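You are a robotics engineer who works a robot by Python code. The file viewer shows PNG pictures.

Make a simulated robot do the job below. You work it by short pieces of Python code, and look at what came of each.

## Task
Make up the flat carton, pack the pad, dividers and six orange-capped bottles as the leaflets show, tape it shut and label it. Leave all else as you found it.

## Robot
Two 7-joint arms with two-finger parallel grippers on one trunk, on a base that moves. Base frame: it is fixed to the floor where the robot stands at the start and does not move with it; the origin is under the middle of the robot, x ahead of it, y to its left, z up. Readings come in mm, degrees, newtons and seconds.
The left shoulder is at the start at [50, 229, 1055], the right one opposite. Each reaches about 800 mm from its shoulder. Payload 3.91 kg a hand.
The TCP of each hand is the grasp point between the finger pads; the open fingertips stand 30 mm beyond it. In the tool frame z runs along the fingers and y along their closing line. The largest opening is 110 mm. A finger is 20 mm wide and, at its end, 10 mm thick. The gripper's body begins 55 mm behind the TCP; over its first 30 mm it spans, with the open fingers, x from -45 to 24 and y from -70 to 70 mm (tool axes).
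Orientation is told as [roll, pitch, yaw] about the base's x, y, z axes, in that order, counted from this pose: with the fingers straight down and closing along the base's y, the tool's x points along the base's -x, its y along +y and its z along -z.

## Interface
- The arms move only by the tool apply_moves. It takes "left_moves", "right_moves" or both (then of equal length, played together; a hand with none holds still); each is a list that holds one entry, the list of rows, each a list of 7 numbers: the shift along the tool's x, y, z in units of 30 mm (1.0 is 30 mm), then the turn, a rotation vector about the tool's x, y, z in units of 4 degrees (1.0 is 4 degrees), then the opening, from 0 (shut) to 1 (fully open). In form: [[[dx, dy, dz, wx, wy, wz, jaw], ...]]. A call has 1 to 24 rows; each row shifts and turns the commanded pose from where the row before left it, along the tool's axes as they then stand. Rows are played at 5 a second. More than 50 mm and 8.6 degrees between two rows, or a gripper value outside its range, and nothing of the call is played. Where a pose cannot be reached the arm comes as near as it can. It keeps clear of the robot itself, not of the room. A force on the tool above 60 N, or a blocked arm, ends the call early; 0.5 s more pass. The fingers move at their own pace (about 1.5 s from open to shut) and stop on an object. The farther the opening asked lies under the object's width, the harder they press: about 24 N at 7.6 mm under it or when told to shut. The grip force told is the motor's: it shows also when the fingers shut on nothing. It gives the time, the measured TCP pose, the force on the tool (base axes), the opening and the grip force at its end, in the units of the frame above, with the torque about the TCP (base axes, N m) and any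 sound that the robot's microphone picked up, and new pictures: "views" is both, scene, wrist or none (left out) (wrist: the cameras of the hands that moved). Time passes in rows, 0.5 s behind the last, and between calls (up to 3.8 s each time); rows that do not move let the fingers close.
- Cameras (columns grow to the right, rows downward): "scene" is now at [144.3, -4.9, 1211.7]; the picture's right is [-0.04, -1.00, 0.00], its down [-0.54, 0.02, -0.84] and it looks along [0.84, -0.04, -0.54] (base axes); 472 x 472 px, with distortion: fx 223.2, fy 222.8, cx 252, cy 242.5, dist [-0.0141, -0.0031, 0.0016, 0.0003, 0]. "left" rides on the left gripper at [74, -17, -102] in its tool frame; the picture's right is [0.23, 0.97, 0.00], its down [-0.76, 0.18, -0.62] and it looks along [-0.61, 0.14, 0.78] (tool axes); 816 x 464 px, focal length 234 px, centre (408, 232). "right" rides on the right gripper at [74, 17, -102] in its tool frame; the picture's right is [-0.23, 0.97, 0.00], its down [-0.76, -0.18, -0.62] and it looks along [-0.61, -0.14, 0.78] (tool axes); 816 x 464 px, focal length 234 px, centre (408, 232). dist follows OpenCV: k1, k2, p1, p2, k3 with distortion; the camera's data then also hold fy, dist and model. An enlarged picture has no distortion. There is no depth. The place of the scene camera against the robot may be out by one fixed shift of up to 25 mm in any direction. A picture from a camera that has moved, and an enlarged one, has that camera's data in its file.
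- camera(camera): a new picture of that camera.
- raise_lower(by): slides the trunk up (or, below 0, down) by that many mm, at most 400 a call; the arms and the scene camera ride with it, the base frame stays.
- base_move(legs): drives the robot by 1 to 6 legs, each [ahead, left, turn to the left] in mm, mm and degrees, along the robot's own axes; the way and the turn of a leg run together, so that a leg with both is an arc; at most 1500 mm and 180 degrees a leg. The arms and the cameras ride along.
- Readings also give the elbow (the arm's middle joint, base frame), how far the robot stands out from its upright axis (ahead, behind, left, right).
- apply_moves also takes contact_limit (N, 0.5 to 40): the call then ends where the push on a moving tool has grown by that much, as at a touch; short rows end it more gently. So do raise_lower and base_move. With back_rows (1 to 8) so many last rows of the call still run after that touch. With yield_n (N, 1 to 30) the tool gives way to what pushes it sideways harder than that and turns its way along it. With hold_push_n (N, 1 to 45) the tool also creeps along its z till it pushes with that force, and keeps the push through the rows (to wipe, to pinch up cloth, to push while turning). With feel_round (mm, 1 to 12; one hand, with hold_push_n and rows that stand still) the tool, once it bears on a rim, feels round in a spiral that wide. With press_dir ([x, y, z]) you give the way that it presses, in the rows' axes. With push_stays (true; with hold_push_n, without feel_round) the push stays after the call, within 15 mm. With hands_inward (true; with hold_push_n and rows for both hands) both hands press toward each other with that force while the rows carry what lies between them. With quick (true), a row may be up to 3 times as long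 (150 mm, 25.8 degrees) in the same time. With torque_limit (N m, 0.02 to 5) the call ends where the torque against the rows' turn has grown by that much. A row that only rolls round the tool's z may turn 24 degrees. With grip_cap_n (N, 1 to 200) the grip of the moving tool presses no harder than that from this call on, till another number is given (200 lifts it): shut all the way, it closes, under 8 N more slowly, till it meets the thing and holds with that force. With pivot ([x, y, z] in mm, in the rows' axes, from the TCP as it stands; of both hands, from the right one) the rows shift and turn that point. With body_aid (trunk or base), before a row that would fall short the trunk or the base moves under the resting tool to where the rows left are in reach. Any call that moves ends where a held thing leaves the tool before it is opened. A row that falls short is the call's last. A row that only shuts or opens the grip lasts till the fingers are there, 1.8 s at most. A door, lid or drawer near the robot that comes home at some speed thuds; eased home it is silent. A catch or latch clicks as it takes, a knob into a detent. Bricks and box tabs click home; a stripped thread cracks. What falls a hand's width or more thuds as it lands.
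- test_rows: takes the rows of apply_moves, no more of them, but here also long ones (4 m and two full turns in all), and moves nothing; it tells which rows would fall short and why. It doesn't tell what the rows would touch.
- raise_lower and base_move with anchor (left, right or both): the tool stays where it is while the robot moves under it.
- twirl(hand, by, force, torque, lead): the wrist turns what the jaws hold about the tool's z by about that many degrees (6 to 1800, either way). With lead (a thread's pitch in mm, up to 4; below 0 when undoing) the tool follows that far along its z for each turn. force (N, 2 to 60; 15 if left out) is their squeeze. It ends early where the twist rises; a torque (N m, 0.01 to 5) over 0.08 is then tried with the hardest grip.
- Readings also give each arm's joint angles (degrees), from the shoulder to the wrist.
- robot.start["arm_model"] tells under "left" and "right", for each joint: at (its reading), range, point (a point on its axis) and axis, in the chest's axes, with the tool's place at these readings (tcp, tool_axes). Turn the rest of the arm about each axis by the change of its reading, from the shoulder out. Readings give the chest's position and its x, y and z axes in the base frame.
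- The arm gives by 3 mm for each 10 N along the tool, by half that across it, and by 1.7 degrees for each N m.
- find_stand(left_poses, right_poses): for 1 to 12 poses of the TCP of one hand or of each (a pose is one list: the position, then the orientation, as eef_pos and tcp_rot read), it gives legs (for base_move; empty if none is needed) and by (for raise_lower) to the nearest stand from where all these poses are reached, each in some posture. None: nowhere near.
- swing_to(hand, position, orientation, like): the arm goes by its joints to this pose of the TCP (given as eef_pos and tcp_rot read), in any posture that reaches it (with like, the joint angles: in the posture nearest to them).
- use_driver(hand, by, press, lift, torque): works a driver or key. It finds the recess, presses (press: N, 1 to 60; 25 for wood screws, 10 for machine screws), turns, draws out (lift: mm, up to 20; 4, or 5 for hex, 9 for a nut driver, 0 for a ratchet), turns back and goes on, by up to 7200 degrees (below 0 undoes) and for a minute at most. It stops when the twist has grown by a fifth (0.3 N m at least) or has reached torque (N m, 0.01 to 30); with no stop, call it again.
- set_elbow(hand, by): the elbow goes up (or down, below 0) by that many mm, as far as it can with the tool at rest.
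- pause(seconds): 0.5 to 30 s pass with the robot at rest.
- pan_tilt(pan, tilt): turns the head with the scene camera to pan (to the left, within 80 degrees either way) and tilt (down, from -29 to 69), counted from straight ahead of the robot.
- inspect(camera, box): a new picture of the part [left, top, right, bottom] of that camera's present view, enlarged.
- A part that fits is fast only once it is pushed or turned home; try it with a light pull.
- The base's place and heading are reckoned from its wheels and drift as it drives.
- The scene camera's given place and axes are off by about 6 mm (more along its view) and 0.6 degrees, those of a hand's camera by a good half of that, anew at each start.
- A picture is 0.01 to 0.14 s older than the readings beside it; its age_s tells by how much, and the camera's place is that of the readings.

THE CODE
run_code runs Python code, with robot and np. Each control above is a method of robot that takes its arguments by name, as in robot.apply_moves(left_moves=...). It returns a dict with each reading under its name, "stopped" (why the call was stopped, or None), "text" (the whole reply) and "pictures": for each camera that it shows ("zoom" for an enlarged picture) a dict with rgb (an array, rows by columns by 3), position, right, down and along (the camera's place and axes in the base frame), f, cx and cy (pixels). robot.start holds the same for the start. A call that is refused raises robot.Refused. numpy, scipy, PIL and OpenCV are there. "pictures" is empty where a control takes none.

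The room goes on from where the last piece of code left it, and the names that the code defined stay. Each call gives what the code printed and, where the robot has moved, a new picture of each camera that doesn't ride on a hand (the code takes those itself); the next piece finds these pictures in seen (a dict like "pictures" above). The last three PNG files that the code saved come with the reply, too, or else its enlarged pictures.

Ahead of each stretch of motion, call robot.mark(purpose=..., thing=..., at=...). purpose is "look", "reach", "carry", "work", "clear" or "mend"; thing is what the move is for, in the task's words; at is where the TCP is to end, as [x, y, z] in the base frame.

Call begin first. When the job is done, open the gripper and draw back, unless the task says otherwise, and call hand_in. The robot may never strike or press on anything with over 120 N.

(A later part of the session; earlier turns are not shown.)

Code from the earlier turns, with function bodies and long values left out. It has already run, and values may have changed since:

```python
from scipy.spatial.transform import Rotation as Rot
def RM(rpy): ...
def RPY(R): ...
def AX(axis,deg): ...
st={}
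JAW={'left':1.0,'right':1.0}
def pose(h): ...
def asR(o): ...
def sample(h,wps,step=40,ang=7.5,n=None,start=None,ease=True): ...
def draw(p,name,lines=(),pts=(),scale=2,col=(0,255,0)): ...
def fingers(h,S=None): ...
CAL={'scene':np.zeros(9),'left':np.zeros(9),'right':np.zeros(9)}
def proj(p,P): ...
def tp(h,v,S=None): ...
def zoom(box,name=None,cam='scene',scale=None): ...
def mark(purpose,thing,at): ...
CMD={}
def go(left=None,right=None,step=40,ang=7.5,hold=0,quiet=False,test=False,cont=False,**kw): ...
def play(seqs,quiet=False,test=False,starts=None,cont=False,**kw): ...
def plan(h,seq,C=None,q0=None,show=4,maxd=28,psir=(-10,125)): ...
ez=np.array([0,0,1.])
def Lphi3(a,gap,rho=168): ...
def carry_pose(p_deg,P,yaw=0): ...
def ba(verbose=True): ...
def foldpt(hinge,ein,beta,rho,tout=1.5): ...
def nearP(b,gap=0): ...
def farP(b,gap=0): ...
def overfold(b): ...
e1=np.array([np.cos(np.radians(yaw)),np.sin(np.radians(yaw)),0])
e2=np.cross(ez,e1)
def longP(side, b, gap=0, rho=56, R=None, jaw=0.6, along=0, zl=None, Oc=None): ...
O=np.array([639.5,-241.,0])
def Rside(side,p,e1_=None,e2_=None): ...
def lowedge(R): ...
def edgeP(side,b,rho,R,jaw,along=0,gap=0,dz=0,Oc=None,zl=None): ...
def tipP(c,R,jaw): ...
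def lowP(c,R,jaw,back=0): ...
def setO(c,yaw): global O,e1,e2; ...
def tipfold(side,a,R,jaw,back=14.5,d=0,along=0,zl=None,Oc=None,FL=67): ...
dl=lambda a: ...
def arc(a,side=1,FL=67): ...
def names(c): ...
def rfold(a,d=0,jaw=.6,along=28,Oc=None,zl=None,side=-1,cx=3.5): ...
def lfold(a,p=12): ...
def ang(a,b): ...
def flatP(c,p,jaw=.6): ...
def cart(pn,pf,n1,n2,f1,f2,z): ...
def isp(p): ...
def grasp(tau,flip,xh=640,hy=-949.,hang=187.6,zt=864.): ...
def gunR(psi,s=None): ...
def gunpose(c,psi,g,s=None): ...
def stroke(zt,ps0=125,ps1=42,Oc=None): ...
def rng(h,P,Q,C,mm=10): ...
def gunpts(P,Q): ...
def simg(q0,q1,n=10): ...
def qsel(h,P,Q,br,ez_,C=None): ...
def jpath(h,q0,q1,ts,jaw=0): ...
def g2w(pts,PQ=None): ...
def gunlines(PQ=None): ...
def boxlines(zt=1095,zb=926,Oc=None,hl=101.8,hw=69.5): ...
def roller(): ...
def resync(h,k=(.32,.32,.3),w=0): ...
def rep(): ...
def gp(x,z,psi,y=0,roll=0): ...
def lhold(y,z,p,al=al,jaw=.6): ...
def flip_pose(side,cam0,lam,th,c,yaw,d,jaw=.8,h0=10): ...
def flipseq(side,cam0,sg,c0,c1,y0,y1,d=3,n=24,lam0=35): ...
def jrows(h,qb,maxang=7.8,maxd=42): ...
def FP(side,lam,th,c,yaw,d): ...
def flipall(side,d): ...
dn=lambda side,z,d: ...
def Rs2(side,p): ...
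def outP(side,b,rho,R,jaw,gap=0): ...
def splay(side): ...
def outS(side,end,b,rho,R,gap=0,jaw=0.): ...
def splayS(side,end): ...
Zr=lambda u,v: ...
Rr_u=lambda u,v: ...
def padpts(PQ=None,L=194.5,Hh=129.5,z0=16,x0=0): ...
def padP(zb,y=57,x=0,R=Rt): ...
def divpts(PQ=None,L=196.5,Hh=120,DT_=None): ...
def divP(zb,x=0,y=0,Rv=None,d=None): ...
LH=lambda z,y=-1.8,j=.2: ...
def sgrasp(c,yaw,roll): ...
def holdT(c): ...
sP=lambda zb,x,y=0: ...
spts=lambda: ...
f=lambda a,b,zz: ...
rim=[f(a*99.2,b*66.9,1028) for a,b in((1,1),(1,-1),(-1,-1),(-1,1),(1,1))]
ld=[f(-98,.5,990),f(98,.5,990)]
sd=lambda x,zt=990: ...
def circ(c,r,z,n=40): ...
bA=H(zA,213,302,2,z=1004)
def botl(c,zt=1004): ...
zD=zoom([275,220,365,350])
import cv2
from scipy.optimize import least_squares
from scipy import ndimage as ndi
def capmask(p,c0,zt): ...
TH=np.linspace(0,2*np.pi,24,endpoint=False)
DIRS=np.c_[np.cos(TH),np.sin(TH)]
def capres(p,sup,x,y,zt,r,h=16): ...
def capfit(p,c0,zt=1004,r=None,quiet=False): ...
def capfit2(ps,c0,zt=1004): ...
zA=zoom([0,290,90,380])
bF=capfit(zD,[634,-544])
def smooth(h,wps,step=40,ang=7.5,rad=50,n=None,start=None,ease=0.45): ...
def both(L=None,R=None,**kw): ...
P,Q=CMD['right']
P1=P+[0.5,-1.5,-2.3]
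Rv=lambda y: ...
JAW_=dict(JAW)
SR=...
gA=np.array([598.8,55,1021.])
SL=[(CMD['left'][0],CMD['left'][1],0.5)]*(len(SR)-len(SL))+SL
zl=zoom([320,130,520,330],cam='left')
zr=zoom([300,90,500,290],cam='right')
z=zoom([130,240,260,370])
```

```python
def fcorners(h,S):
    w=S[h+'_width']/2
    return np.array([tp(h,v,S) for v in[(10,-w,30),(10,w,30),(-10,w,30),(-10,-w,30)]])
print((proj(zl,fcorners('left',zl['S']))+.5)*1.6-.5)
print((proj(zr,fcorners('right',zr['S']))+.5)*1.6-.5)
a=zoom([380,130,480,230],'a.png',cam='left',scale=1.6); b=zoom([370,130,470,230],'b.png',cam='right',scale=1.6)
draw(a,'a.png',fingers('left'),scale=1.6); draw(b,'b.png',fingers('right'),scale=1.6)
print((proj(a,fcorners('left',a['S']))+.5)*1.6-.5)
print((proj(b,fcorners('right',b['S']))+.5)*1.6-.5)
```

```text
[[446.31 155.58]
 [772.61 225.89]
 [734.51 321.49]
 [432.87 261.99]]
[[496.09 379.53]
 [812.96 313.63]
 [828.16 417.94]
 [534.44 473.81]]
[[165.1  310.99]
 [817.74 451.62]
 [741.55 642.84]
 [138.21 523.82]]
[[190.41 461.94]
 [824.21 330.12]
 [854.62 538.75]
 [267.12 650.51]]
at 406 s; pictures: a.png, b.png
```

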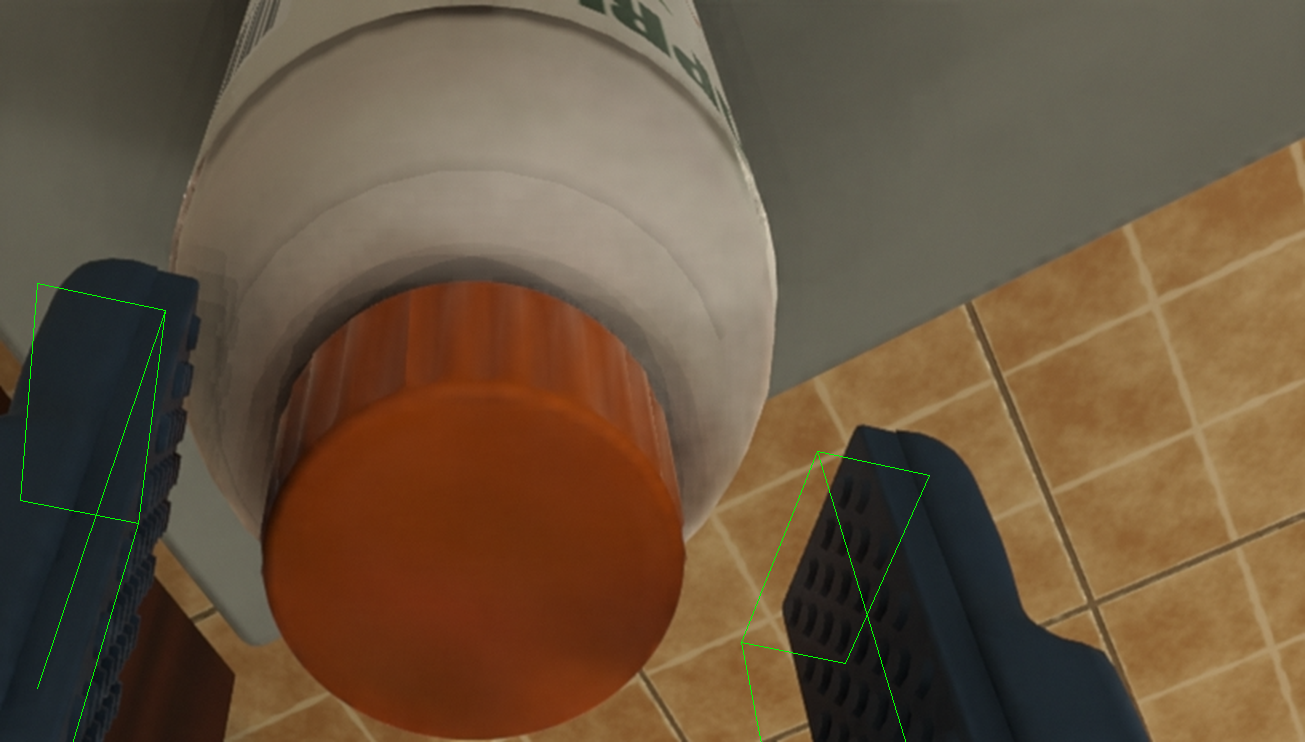

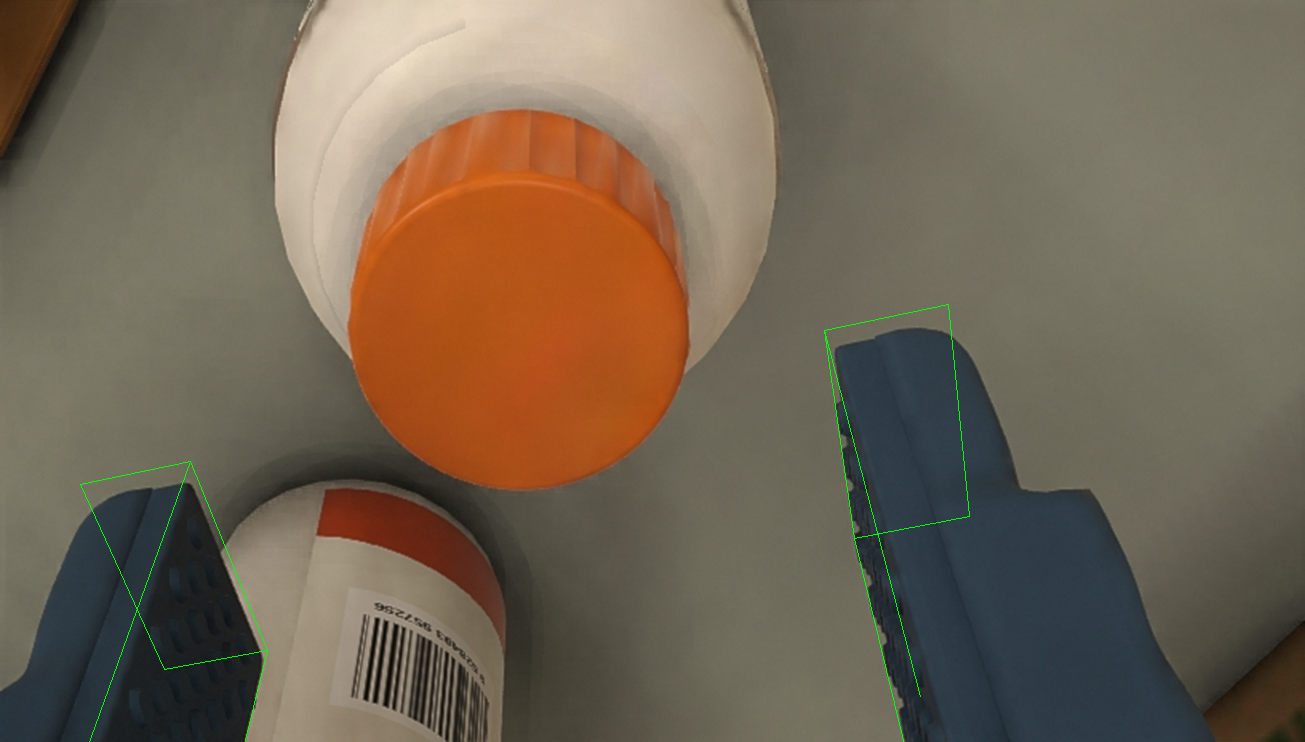

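```python
CAL0={k:v.copy() for k,v in CAL.items()}
def fitcam(h,p,obs,idx):
    w=p['S'][h+'_width']/2+.35
    Pts=np.array([tp(h,v,p['S']) for v in[(9.6,-w,29.7),(9.6,w,29.7),(-9.6,w,29.7),(-9.6,-w,29.7)]])[idx]
    def res(v):
        CAL[h]=CAL0[h].copy(); CAL[h][:3]+=v
        return np.r_[((proj(p,Pts)+.5)*1.6-.5-np.array(obs)).ravel(),v[2]*1.5]
    s=least_squares(res,[0,0,0]); res(s.x); print(h,s.x,np.round(s.fun,1),CAL[h])
fitcam('left',a,[(199,277),(858,424),(782,607)],[0,1,2]); fitcam('right',b,[(191,483),(835,347),(263,657)],[0,1,3])
for zt in(1002,1004,1006): capfit(zl,gA,zt); capfit(zr,bF,zt)
bA2=capfit(zl,gA); bF2=capfit(zr,bF); print(pose('left')[0],pose('right')[0],CMD['left'][0],CMD['right'][0])
```

```text
left [-3.13  3.04  0.  ] [ 0.2  0.8  0.1 -2.  -0.3  1.3  0. ] [-3.49  4.52  3.59 -0.27  0.21 -0.04  0.    0.    0.  ]
right [-0.32 -1.    0.23] [-0.3 -3.2 -1.1  0.1  1.6  3.3  0.3] [ 3.09 -0.49  1.47  0.26 -0.08 -0.35  0.    0.    0.  ]
cap [595.4  58.6  17.1] rms 1.22
cap [ 633.4 -547.2   16.8] rms 0.64
cap [596.5  57.9  16.8] rms 1.15
cap [ 632.6 -547.6   16.6] rms 0.62
cap [597.5  57.2  16.5] rms 1.08
cap [ 631.8 -548.    16.3] rms 0.59
cap [596.5  57.9  16.8] rms 1.15
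cap [ 632.6 -547.6   16.6] rms 0.62
[ 597.5   53.7 1020.3] [ 633.6 -544.8 1062.5] [ 598.8   55.  1021. ] [ 632.2  -545.94 1062.  ]
at 406 s; pictures: none, as the robot has not moved
```

```python
def aim(h,target): return CMD[h][0]+(np.array(target,float)-pose(h)[0])
gA=aim('left',[597,57.6,1020]); gF=aim('right',[632.4,-547.4,1020])
mark('reach','bottle',[597,57.6,1020])
Ql=CMD['left'][1]; Qr=CMD['right'][1]
SL=[(gA,Ql,0.42),(gA,Ql,0.3)]+[(gA,Ql,0.1)]*4
SR=smooth('right',[(gF+ez*22,Qr,0.47,8),(gF,Qr,0.45)],step=14)
r=both(SL,SR)
zl=zoom([340,130,500,290],cam='left'); draw(zl,'a.png',botl([597,57.6])+fingers('left'),[],scale=1.6)
zr=zoom([320,120,480,280],cam='right'); draw(zr,'b.png',botl(bF2)+fingers('right'),[],scale=1.6); bF2=capfit(zr,bF)
zA=zoom([0,280,100,380]); draw(zA,'c.png',botl([597,57.6])+fingers('left'),[],scale=2)
```

```text
left p [597.8, 58.9, 1020.1] rot [0.3, 0.0, 135.2] F [0.5, 0.1, 0.5] M [0.05, 0.04, -0.01] w 31.8 g 24.0 elb [313, 136, 1241] q [118, 96, -125, 114, -96, 84, -26]
right p [631.8, -549.1, 1021.4] rot [0.0, -0.5, 45.0] F [0.4, -0.4, -0.2] M [0.0, 0.05, -0.03] w 50.2 g 0.1 elb [565, -815, 1332] q [109, 39, -121, 123, 92, -66, 34]
cap [ 631.2 -547.6   17. ] rms 4.09
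at 408 s; pictures: scene, a.png, b.png, c.png
```

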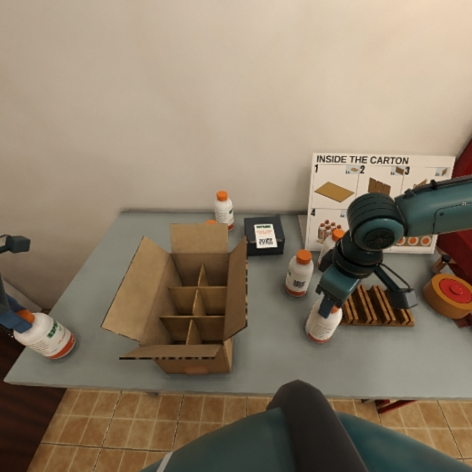

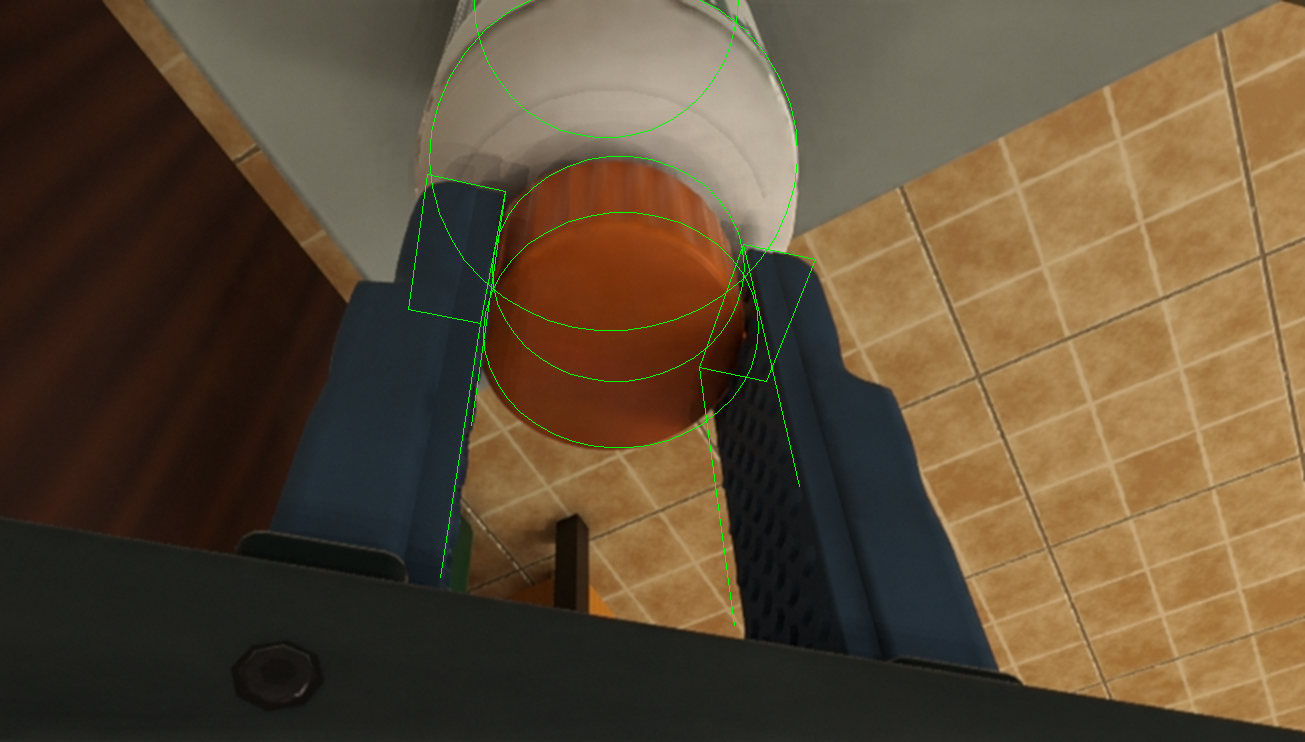

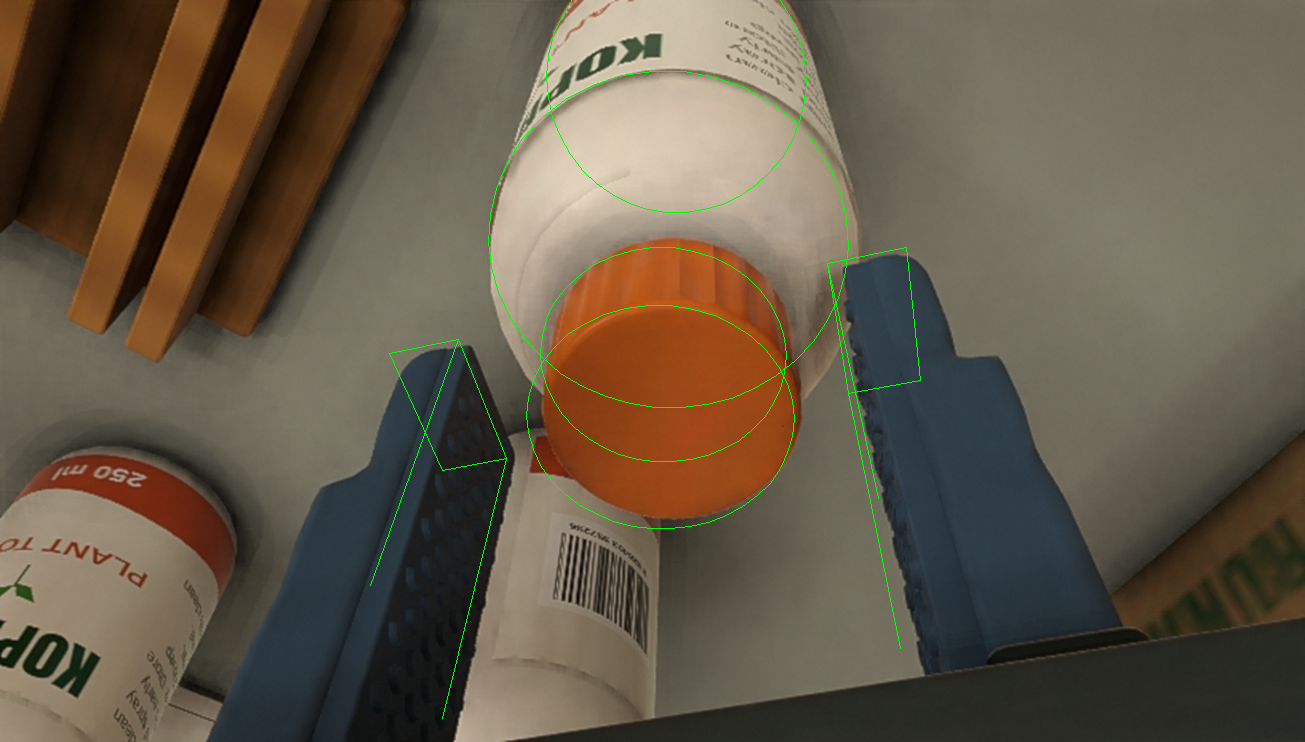

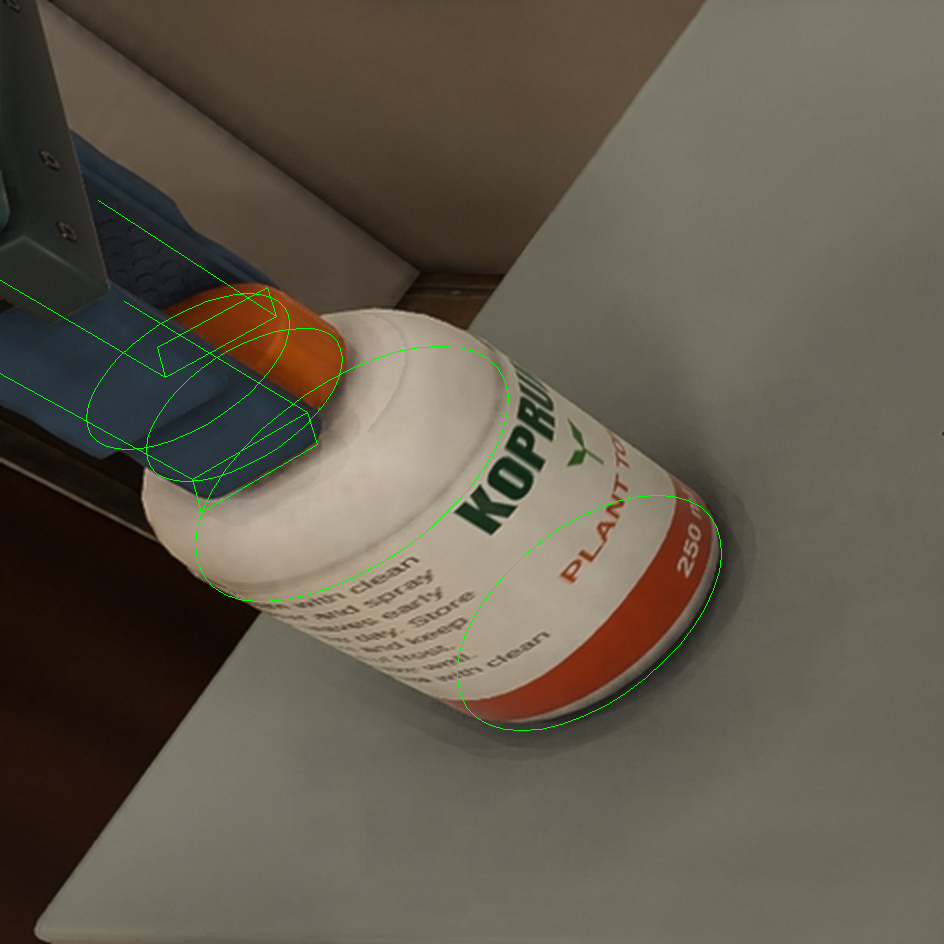

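```python
BT={}
def holdB(h,c,zt=1004):
    P,Q=pose(h); c=np.array([c[0],c[1],zt]); v=Q.T@(c-P); v-=np.array([0,v[1]-(Q.T@np.array([0,0,zt-P[2]]))[1],0]); BT[h]=(v,Q.T.copy(),RPY(Q)[2]); print(h,'in hand',v)
def bR(h,yaw): return AX([0,0,1],yaw-BT[h][2])@BT[h][1].T
def bP(h,zb,x,y,yaw,jaw=0.1,rad=None):
    R=bR(h,yaw); p=O+e1*x+e2*y+ez*(zb+145)-R@BT[h][0]
    return (p,R,jaw) if rad is None else (p,R,jaw,rad)
def bnow(h):
    P,Q=pose(h); top=P+Q@BT[h][0]; up=Q@BT[h][1]@ez; return top,top-up*145
def blines(h):
    top,bot=bnow(h); u=(top-bot)/145
    return [circ(top,16.5,top[2]),circ(bot+u*7,29.5,bot[2]+7),circ(bot+u*95,29.5,bot[2]+95)]
def loc(p): return np.array([(p-O)@e1,(p-O)@e2,p[2]])
grid=[sd(-33),sd(34),rim,ld]
holdB('left',[597.4,58.3])
P,Q=CMD['left']
SL=smooth('left',[(P+[0,0,120],Q,0.1,70),((618,-75,1264),bR('left',115),0.1,60),bP('left',1103,0.5,52,92,rad=45),bP('left',1040,0.5,31,90,rad=25),bP('left',1002,0.5,31,90)],step=40)
m,_=plan('left',SL,q0=st['left_joint angles'])
for s in SL: print(np.round(loc(s[0])-[0,0,161]),end=' ')
Pr=aim('right',[632,-548,1020.3]); SR=[(Pr,CMD['right'][1],0.1)]*3
if m>3:
    mark('carry','bottle',bP('left',870,0.5,34.4,90)[0])
    r=both(SL,SR)
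    print([loc(x) for x in bnow('left')])
    z=zoom([110,200,270,360]); draw(z,'a.png',blines('left')+grid,[],scale=2)
    zl=zoom([280,20,540,280],cam='left'); draw(zl,'b.png',blines('left')+grid,[],scale=1.6)
```

```text
left in hand [ 0.14 -0.08 16.1 ]
0 [ 598.   59. 1038.] q [ 108   97 -112  115  -94   87  -26] m 28 elb [ 308.  135. 1246.] wr [ 598.   59. 1228.]
4 [ 604.   18. 1177.] q [ 136   89 -115  115  -80  108  -23] m 6 elb [ 345.  135. 1270.] wr [ 604.   18. 1367.]
8 [ 624. -108. 1262.] q [ 135   66 -105  114  -62  107  -20] m 8 elb [ 428.  100. 1357.] wr [ 625. -108. 1452.]
12 [ 643. -234. 1213.] q [ 135   44 -115  116  -58   85  -26] m 28 elb [ 495.   26. 1420.] wr [ 644. -234. 1403.]
14 [ 643. -239. 1163.] q [ 129   44 -117  119  -65   79  -23] m 24 elb [ 511.   26. 1401.] wr [ 644. -239. 1353.]
min margin 4 
[-46. 329. 877.] [-46. 329. 909.] [-45. 324. 948.] [-43. 311. 985.] [ -40.  288. 1016.] [ -35.  260. 1043.] [ -31.  231. 1069.] [ -26.  199. 1090.] [ -19.  162. 1101.] [ -12.  124. 1103.] [  -6.   85. 1102.] [  -0.   51. 1087.] [   0.   36. 1052.] [   0.   31. 1020.] [   0.   31. 1002.] left p [643.9, -239.9, 1162.5] rot [0.5, 0.1, 90.3] F [0.4, 0.6, -1.7] M [-0.01, 0.01, 0.0] w 31.8 g 24.1 elb [527, 36, 1355] q [117, 47, -103, 119, -70, 88, -20]
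right p [632.8, -547.8, 1019.8] rot [-0.1, -0.3, 45.0] F [-0.1, 0.0, -1.1] M [0.0, 0.06, 0.01] w 33.3 g 23.9 elb [561, -813, 1335] q [109, 39, -122, 123, 92, -66, 35]
[array([   1.39,   29.94, 1146.4 ]), array([   0.88,   29.68, 1001.4 ])]
at 411 s; pictures: scene, a.png, b.png
```

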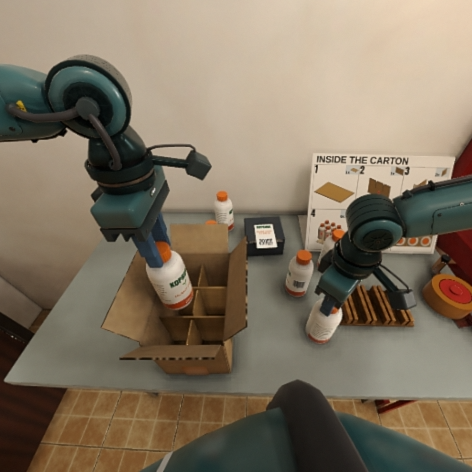

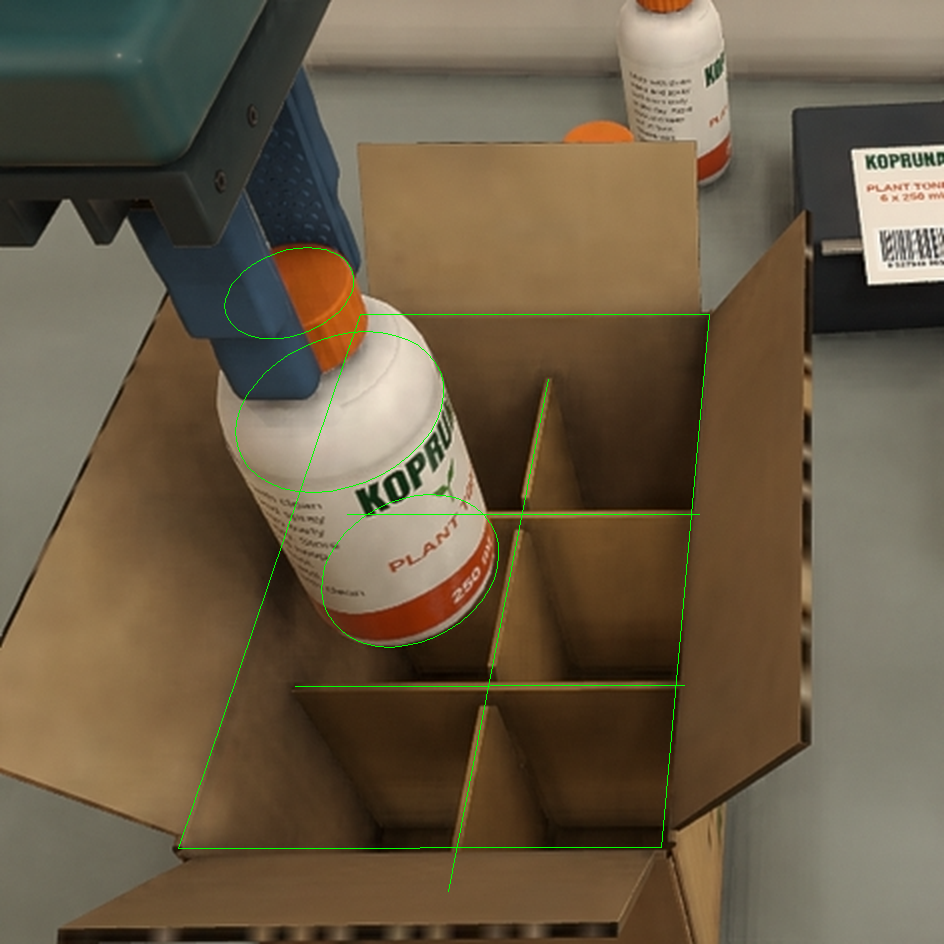

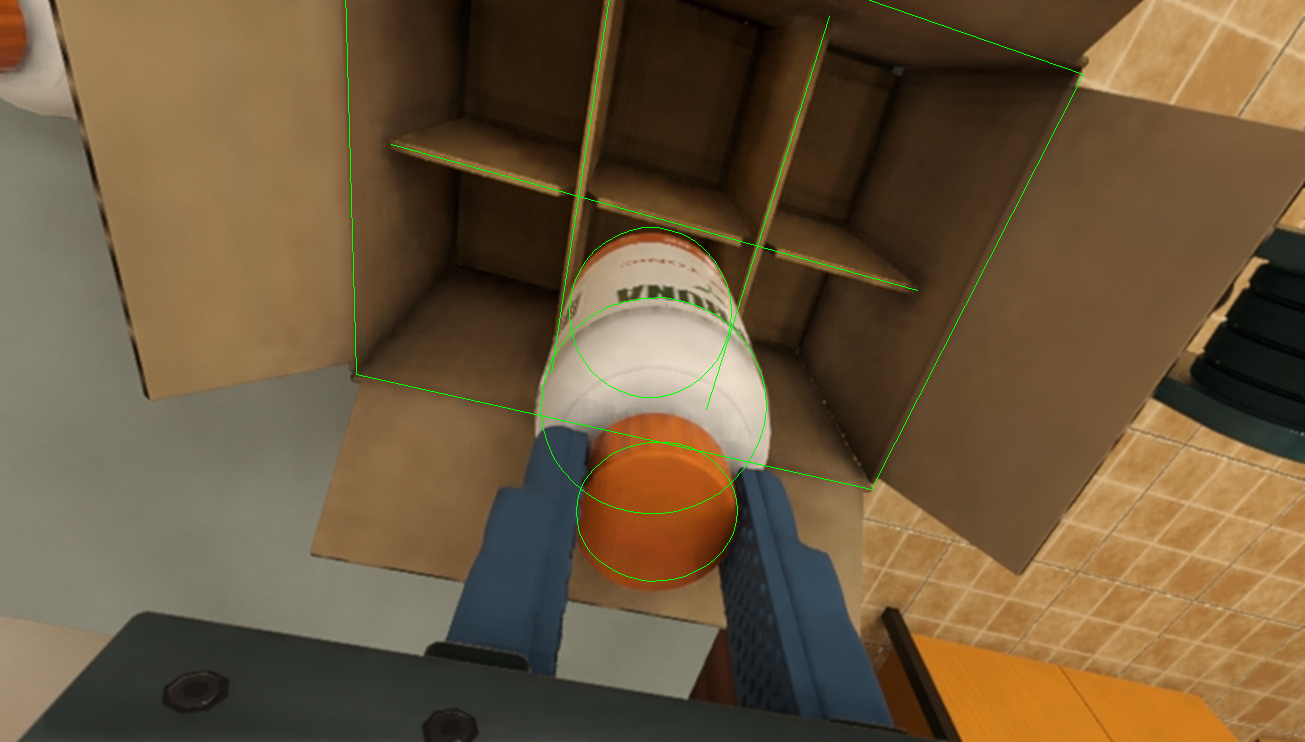

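```python
def lowerB(h,x,y,dxy=(0,0),zb=869.2,lim=5):
    top,bot=bnow(h); b=loc(bot); d=e1*(x-b[0]-dxy[0])+e2*(y-b[1]-dxy[1]); P,Q=CMD[h]
    r=go(**{h:[(P+d+ez*(995-b[2]),Q,JAW[h]),(P+d+ez*(zb-b[2]),Q,JAW[h])]},step=14,cont=True,contact_limit=lim)
    print('bottom',loc(bnow(h)[1])); return r
r=lowerB('left',0.5,34.4,(0,1.5))
z=zoom([110,200,270,360]); draw(z,'a.png',blines('left')+grid,[],scale=2)
zl=zoom([200,20,620,300],cam='left'); draw(zl,'b.png',blines('left')+grid,[],scale=1.6)
```

```text
left p [643.7, -236.5, 1029.9] rot [0.5, 0.1, 90.3] F [0.2, -0.3, -3.0] M [0.03, -0.01, -0.01] w 31.8 g 24.0 elb [544, 36, 1302] q [103, 46, -113, 122, -89, 74, -16]
bottom [  0.67  33.08 868.8 ]
at 417 s; pictures: scene, a.png, b.png
```

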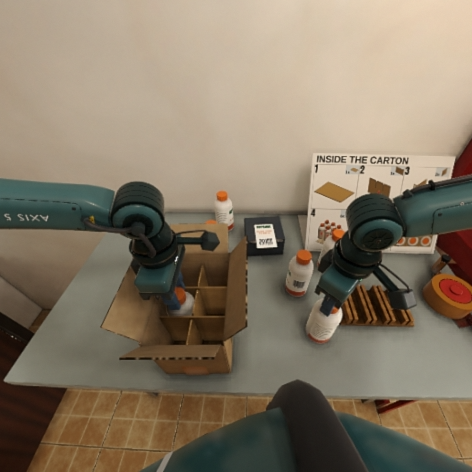

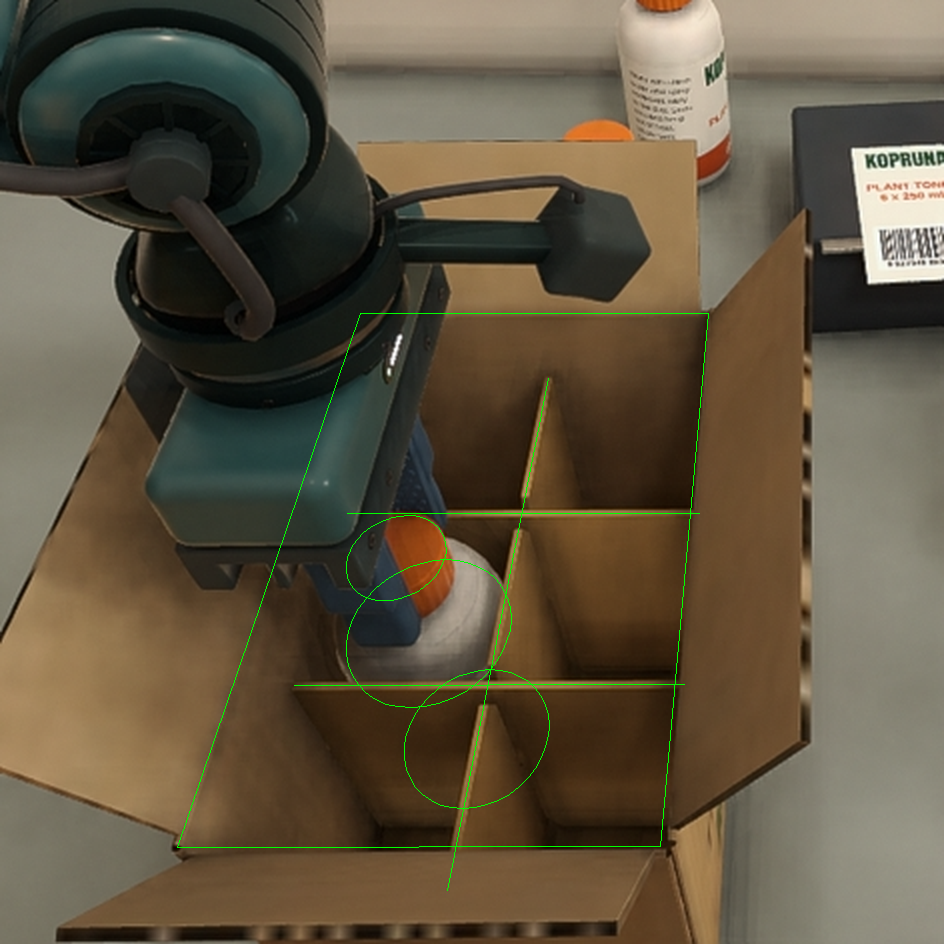

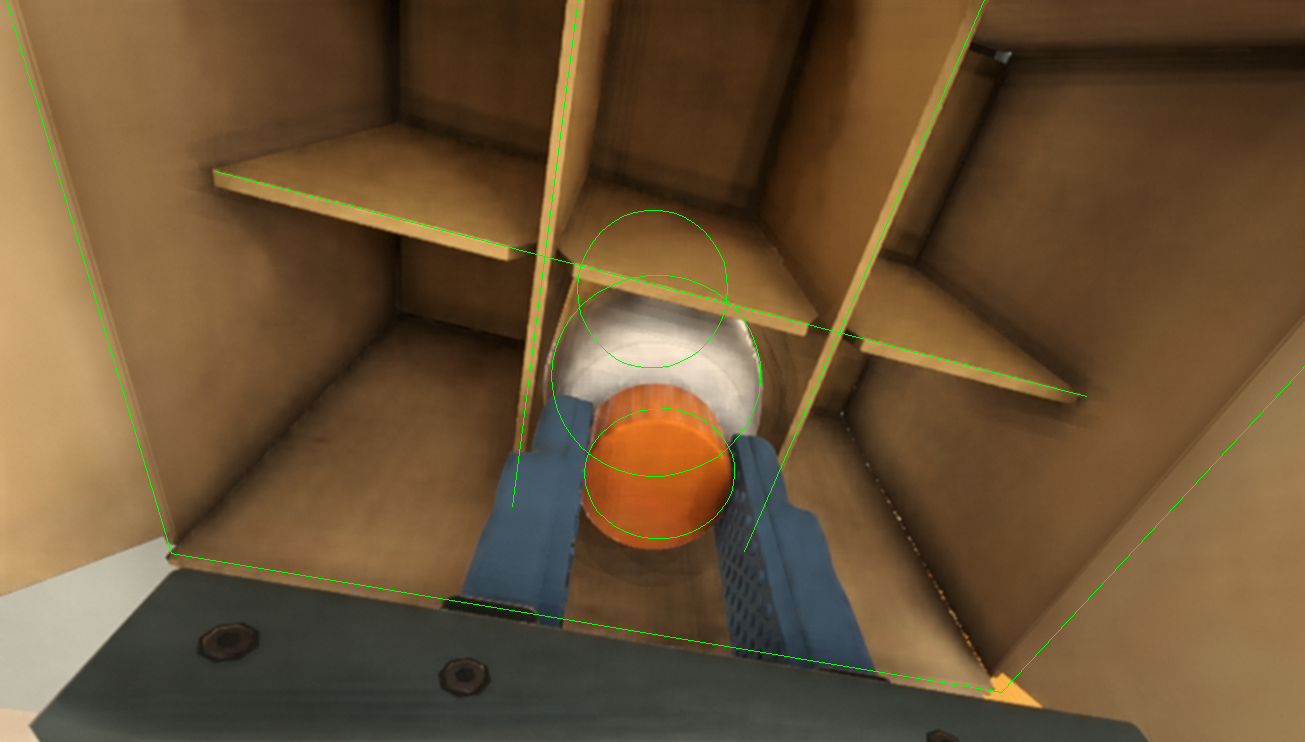

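```python
P,Q=CMD['left']
r=go(left=[(P-ez*5,Q,0.1)],step=1.7,cont=True,contact_limit=2.5)
print(loc(bnow('left')[1]),CMD['left'][0])
```

```text
STOPPED: stopped in row 3 (left hand): the force on the tool changed by as much as was asked; the commanded pose now li
left p [643.5, -236.3, 1027.9] rot [0.6, 0.1, 90.3] F [0.3, 0.3, -2.5] M [0.03, 0.03, 0.02] w 31.8 g 23.4 elb [547, 36, 1305] q [103, 46, -113, 122, -89, 74, -16]
[  0.18  33.28 866.8 ] [ 643.46 -236.34 1028.65]
at 418 s; pictures: scene
```

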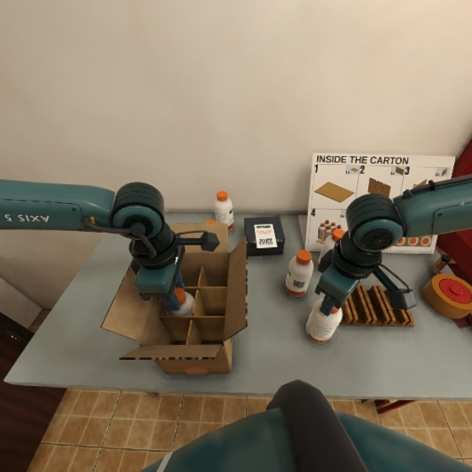

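```python
CMD['right']=pose('right'); CMD['left']=pose('left')
holdB('right',[632,-548])
bB=np.array([849,-266,1004.])
def openrows(h,j=0.39): P,Q=CMD[h]; return [(P-ez*.3,Q,0.33),(P-ez*.3,Q,j)]
def after(h,pre,wps,**k):
    j=JAW[h]; JAW[h]=pre[-1][2]; s=smooth(h,wps,start=pre[-1][:2],**k); JAW[h]=j; return pre+s
P,Q=CMD['left']
SL=after('left',openrows('left'),[(P+ez*112,Q,0.4,45),((770,-245,1140),Rv(150),0.48),((bB[0],bB[1],1125),Rv(178),0.5,35),((bB[0],bB[1],1062),Rv(180),0.5)])
P,Q=CMD['right']
SR=smooth('right',[(P+[0,0,165],Q,0.1,70),((600,-455,1264),bR('right',70),0.1,50),bP('right',1103,-60,-50,88,rad=45),bP('right',1040,-63,-31,90,rad=25),bP('right',1002,-63.5,-31,90)],step=40)
SR=[(P,Q,0.1)]*6+SR
m1,_=plan('left',SL,q0=st['left_joint angles']); m2,_=plan('right',SR,q0=st['right_joint angles'])
for a_,b_ in zip(SL+[SL[-1]]*9,SR): print(np.round(loc(a_[0])),np.round(loc(b_[0])-[0,0,161]))
```

```text
right in hand [ 0.86  0.03 15.8 ]
0 [ 644. -236. 1028.] q [ 103   46 -113  121  -89   73  -16] m 22 elb [ 545.   34. 1303.] wr [ 645. -236. 1218.]
4 [ 646. -236. 1114.] q [ 114   47 -109  121  -76   81  -18] m 23 elb [ 529.   37. 1347.] wr [ 648. -236. 1304.]
8 [ 707. -241. 1140.] q [ 118   40 -113  106  -70   81    0] m 33 elb [ 544.    9. 1370.] wr [ 708. -240. 1330.]
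12 [ 770. -247. 1138.] q [ 113   33 -111   90  -70   83   21] m 32 elb [ 572.  -24. 1360.] wr [ 770. -247. 1328.]
16 [ 845. -265. 1110.] q [ 107   20 -114   66  -68   81   38] m 33 elb [ 607.  -86. 1338.] wr [ 845. -265. 1300.]
18 [ 849. -266. 1062.] q [ 100   20 -110   65  -74   79   41] m 35 elb [ 614.  -86. 1304.] wr [ 849. -266. 1252.]
min margin 22 
0 [ 633. -548. 1020.] q [ 108   39 -120  123   92  -67   34] m 21 elb [ 561. -816. 1327.] wr [ 632. -548. 1210.]
4 [ 633. -548. 1020.] q [ 108   39 -120  123   92  -67   34] m 21 elb [ 561. -816. 1327.] wr [ 632. -548. 1210.]
8 [ 633. -548. 1106.] q [ 119   41 -115  123  106  -74   30] m 20 elb [ 538. -823. 1372.] wr [ 632. -548. 1296.]
12 [ 612. -489. 1235.] q [ 131   32 -103  114  125  -85   17] m 29 elb [ 530. -779. 1436.] wr [ 611. -490. 1425.]
16 [ 586. -349. 1263.] q [121   6 -85  97 122 -94   9] m 21 elb [ 584. -649. 1421.] wr [ 586. -350. 1453.]
20 [ 579. -300. 1163.] q [113  -3 -93  98 112 -83   8] m 20 elb [ 604. -599. 1379.] wr [ 578. -301. 1353.]
min margin 20 
[   1.   34. 1028.] [  -8. -278.  859.]
[   1.   34. 1028.] [  -8. -278.  859.]
[   1.   34. 1045.] [  -8. -278.  859.]
[   1.   34. 1076.] [  -8. -278.  859.]
[   4.   34. 1114.] [  -8. -278.  859.]
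[  19.   33. 1134.] [  -8. -278.  859.]
[  34.   32. 1139.] [  -8. -278.  876.]
[  49.   31. 1140.] [  -8. -278.  907.]
[  64.   30. 1140.] [  -8. -278.  945.]
[  79.   29. 1140.] [  -9. -275.  982.]
[  95.   27. 1140.] [ -13. -265. 1018.]
[ 111.   26. 1139.] [ -20. -245. 1049.]
[ 127.   23. 1138.] [ -29. -219. 1074.]
[ 145.   20. 1136.] [ -38. -189. 1092.]
[ 164.   16. 1133.] [ -45. -153. 1102.]
[ 184.   11. 1128.] [ -51. -116. 1103.]
[ 203.    6. 1110.] [ -56.  -79. 1102.]
[ 207.    5. 1079.] [ -60.  -47. 1085.]
[ 207.    5. 1062.] [ -62.  -34. 1050.]
[ 207.    5. 1062.] [ -63.  -30. 1019.]
[ 207.    5. 1062.] [ -64.  -30. 1002.]
at 418 s; pictures: none, as the robot has not moved
```

```python
mark('clear','bottle',SL[4][0])
mark('carry','bottle',bP('right',867,-66.8,-34,90)[0])
r=both(SL,SR)
print([loc(x) for x in bnow('right')])
z=zoom([130,220,290,380]); draw(z,'a.png',blines('right')+grid,[],scale=2)
zr=zoom([280,20,540,280],cam='right'); draw(zr,'b.png',blines('right')+grid,[],scale=1.6)
zl=zoom([300,60,520,290],cam='left'); bB2=capfit(zl,bB); draw(zl,'c.png',botl(bB2)+fingers('left'),[],scale=1.6)
```

```text
left p [848.2, -267.1, 1063.5] rot [0.0, 0.1, 180.0] F [-0.2, -1.3, -1.0] M [0.0, -0.04, 0.0] w 55.2 g 0.0 elb [612, -86, 1312] q [101, 20, -112, 65, -73, 78, 41]
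right p [581.4, -300.0, 1164.0] rot [0.0, -0.2, 89.9] F [0.1, 0.7, -2.7] M [0.03, 0.01, -0.02] w 33.3 g 23.2 elb [593, -595, 1408] q [119, -3, -98, 97, 118, -78, 6]
[array([ -60.77,  -31.12, 1148.2 ]), array([ -61.02,  -31.38, 1003.2 ])]
cap [ 866.6 -277.3   16.6] rms 1.15
at 423 s; pictures: scene, a.png, b.png, c.png
```

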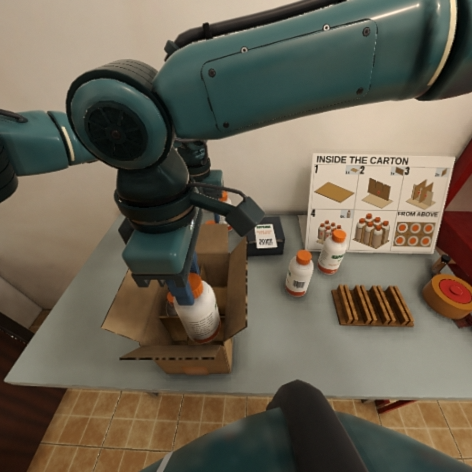

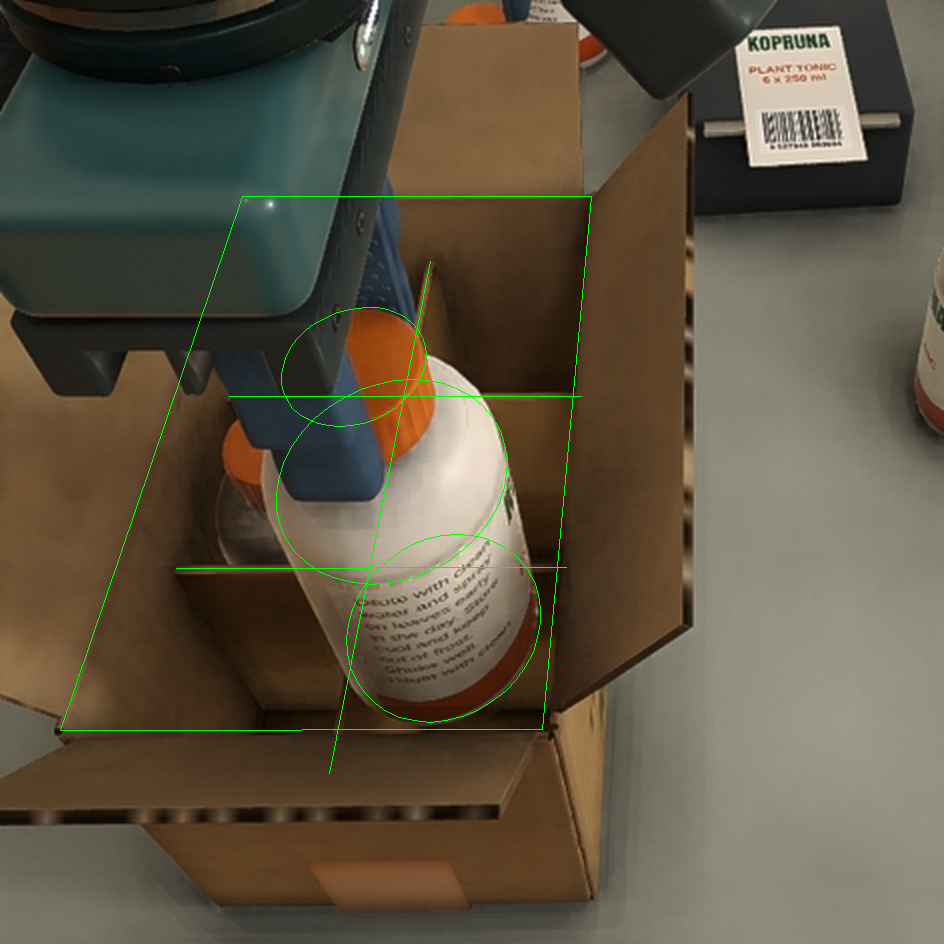

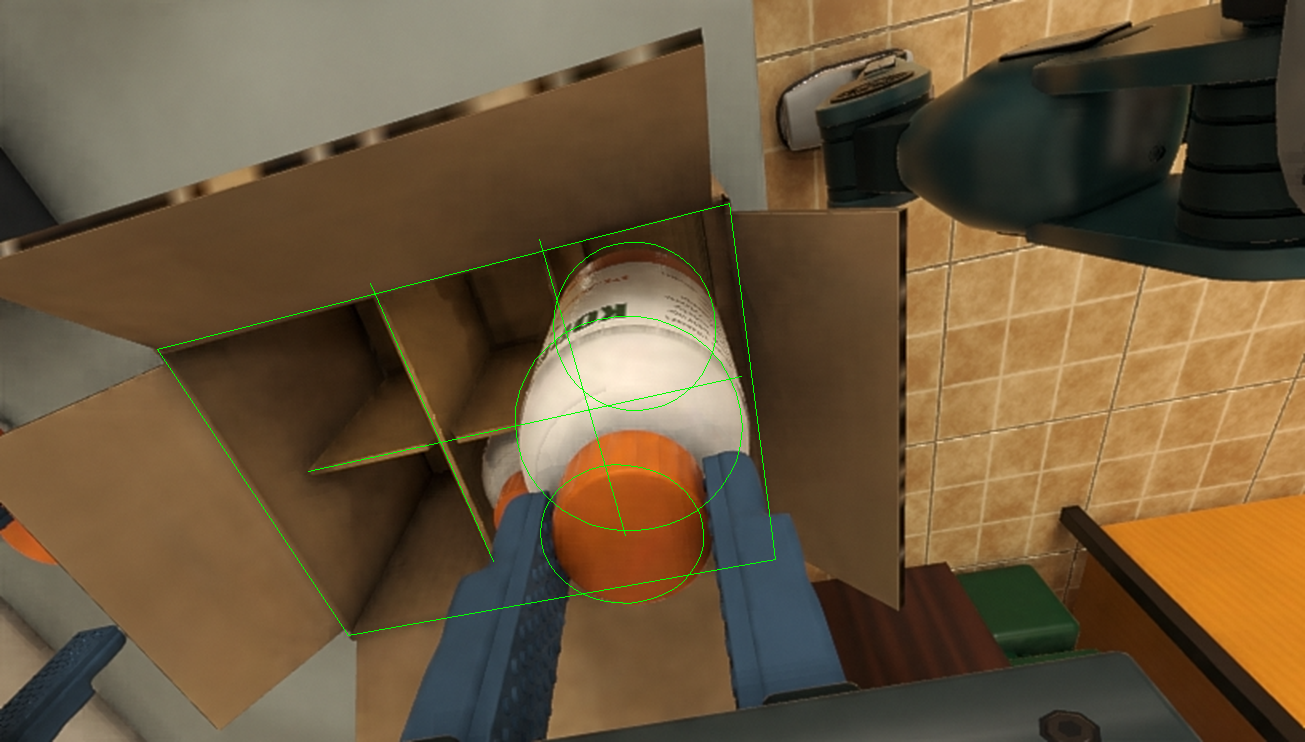

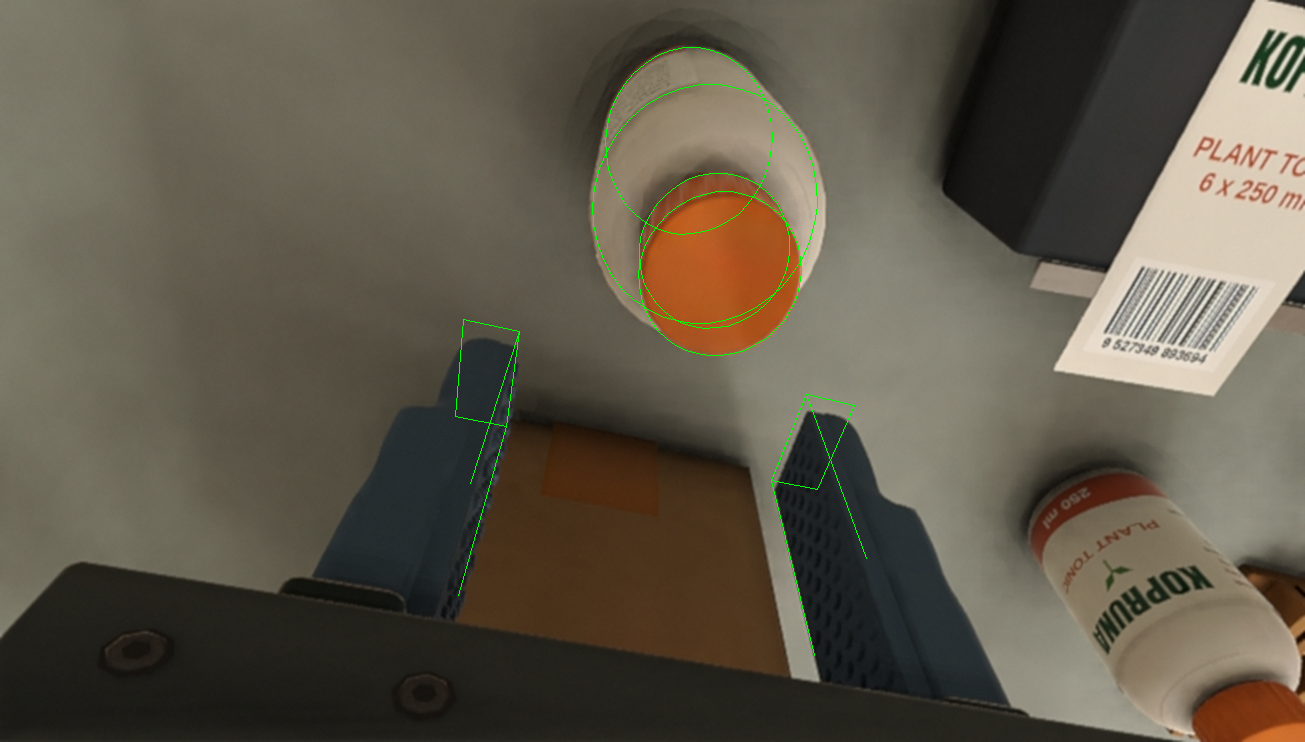

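```python
def lowerS(h,x,y,dxy=(0,0),zb=866.3,step=13):
    top,bot=bnow(h); b=loc(bot); d=e1*(x-b[0]-dxy[0])+e2*(y-b[1]-dxy[1]); P,Q=CMD[h]
    return sample(h,[(P+d+ez*(996-b[2]),Q,JAW[h]),(P+d+ez*(zb+4-b[2]),Q,JAW[h]),(P+d+ez*(zb-b[2]),Q,JAW[h])],step=step,start=CMD[h])
SR=lowerS('right',-67,-34,(-1,1.2))
gB=aim('left',[867.3,-277.3,1020]); Ql=CMD['left'][1]
SL=smooth('left',[(gB+ez*24,Ql,0.48,8),(gB,Ql,0.46)],step=12)
r=both(SL,SR,contact_limit=5)
print([loc(x) for x in bnow('right')])
zr=zoom([200,20,620,300],cam='right'); draw(zr,'b.png',blines('right')+grid,[],scale=1.6)
zl=zoom([340,130,500,290],cam='left'); bB2=capfit(zl,bB2); draw(zl,'c.png',botl(bB2)+fingers('left'),[],scale=1.6)
```

```text
STOPPED: stopped in row 12 (right hand): the force on the tool changed by as much as was asked; the commanded pose now 
left p [867.7, -276.4, 1019.7] rot [0.0, 0.0, 179.9] F [0.4, 0.3, -0.4] M [0.02, -0.02, 0.01] w 51.8 g 0.0 elb [622, -115, 1285] q [96, 14, -114, 56, -72, 75, 37]
right p [574.0, -303.0, 1029.6] rot [0.0, -0.2, 89.8] F [0.5, -0.2, -1.4] M [0.01, -0.02, 0.03] w 33.3 g 24.0 elb [610, -571, 1354] q [109, -8, -112, 101, 106, -63, 12]
[array([ -68.15,  -34.16, 1013.8 ]), array([-68.41, -34.42, 868.8 ])]
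cap [ 867.8 -278.1   16.7] rms 3.31
at 429 s; pictures: scene, b.png, c.png
```

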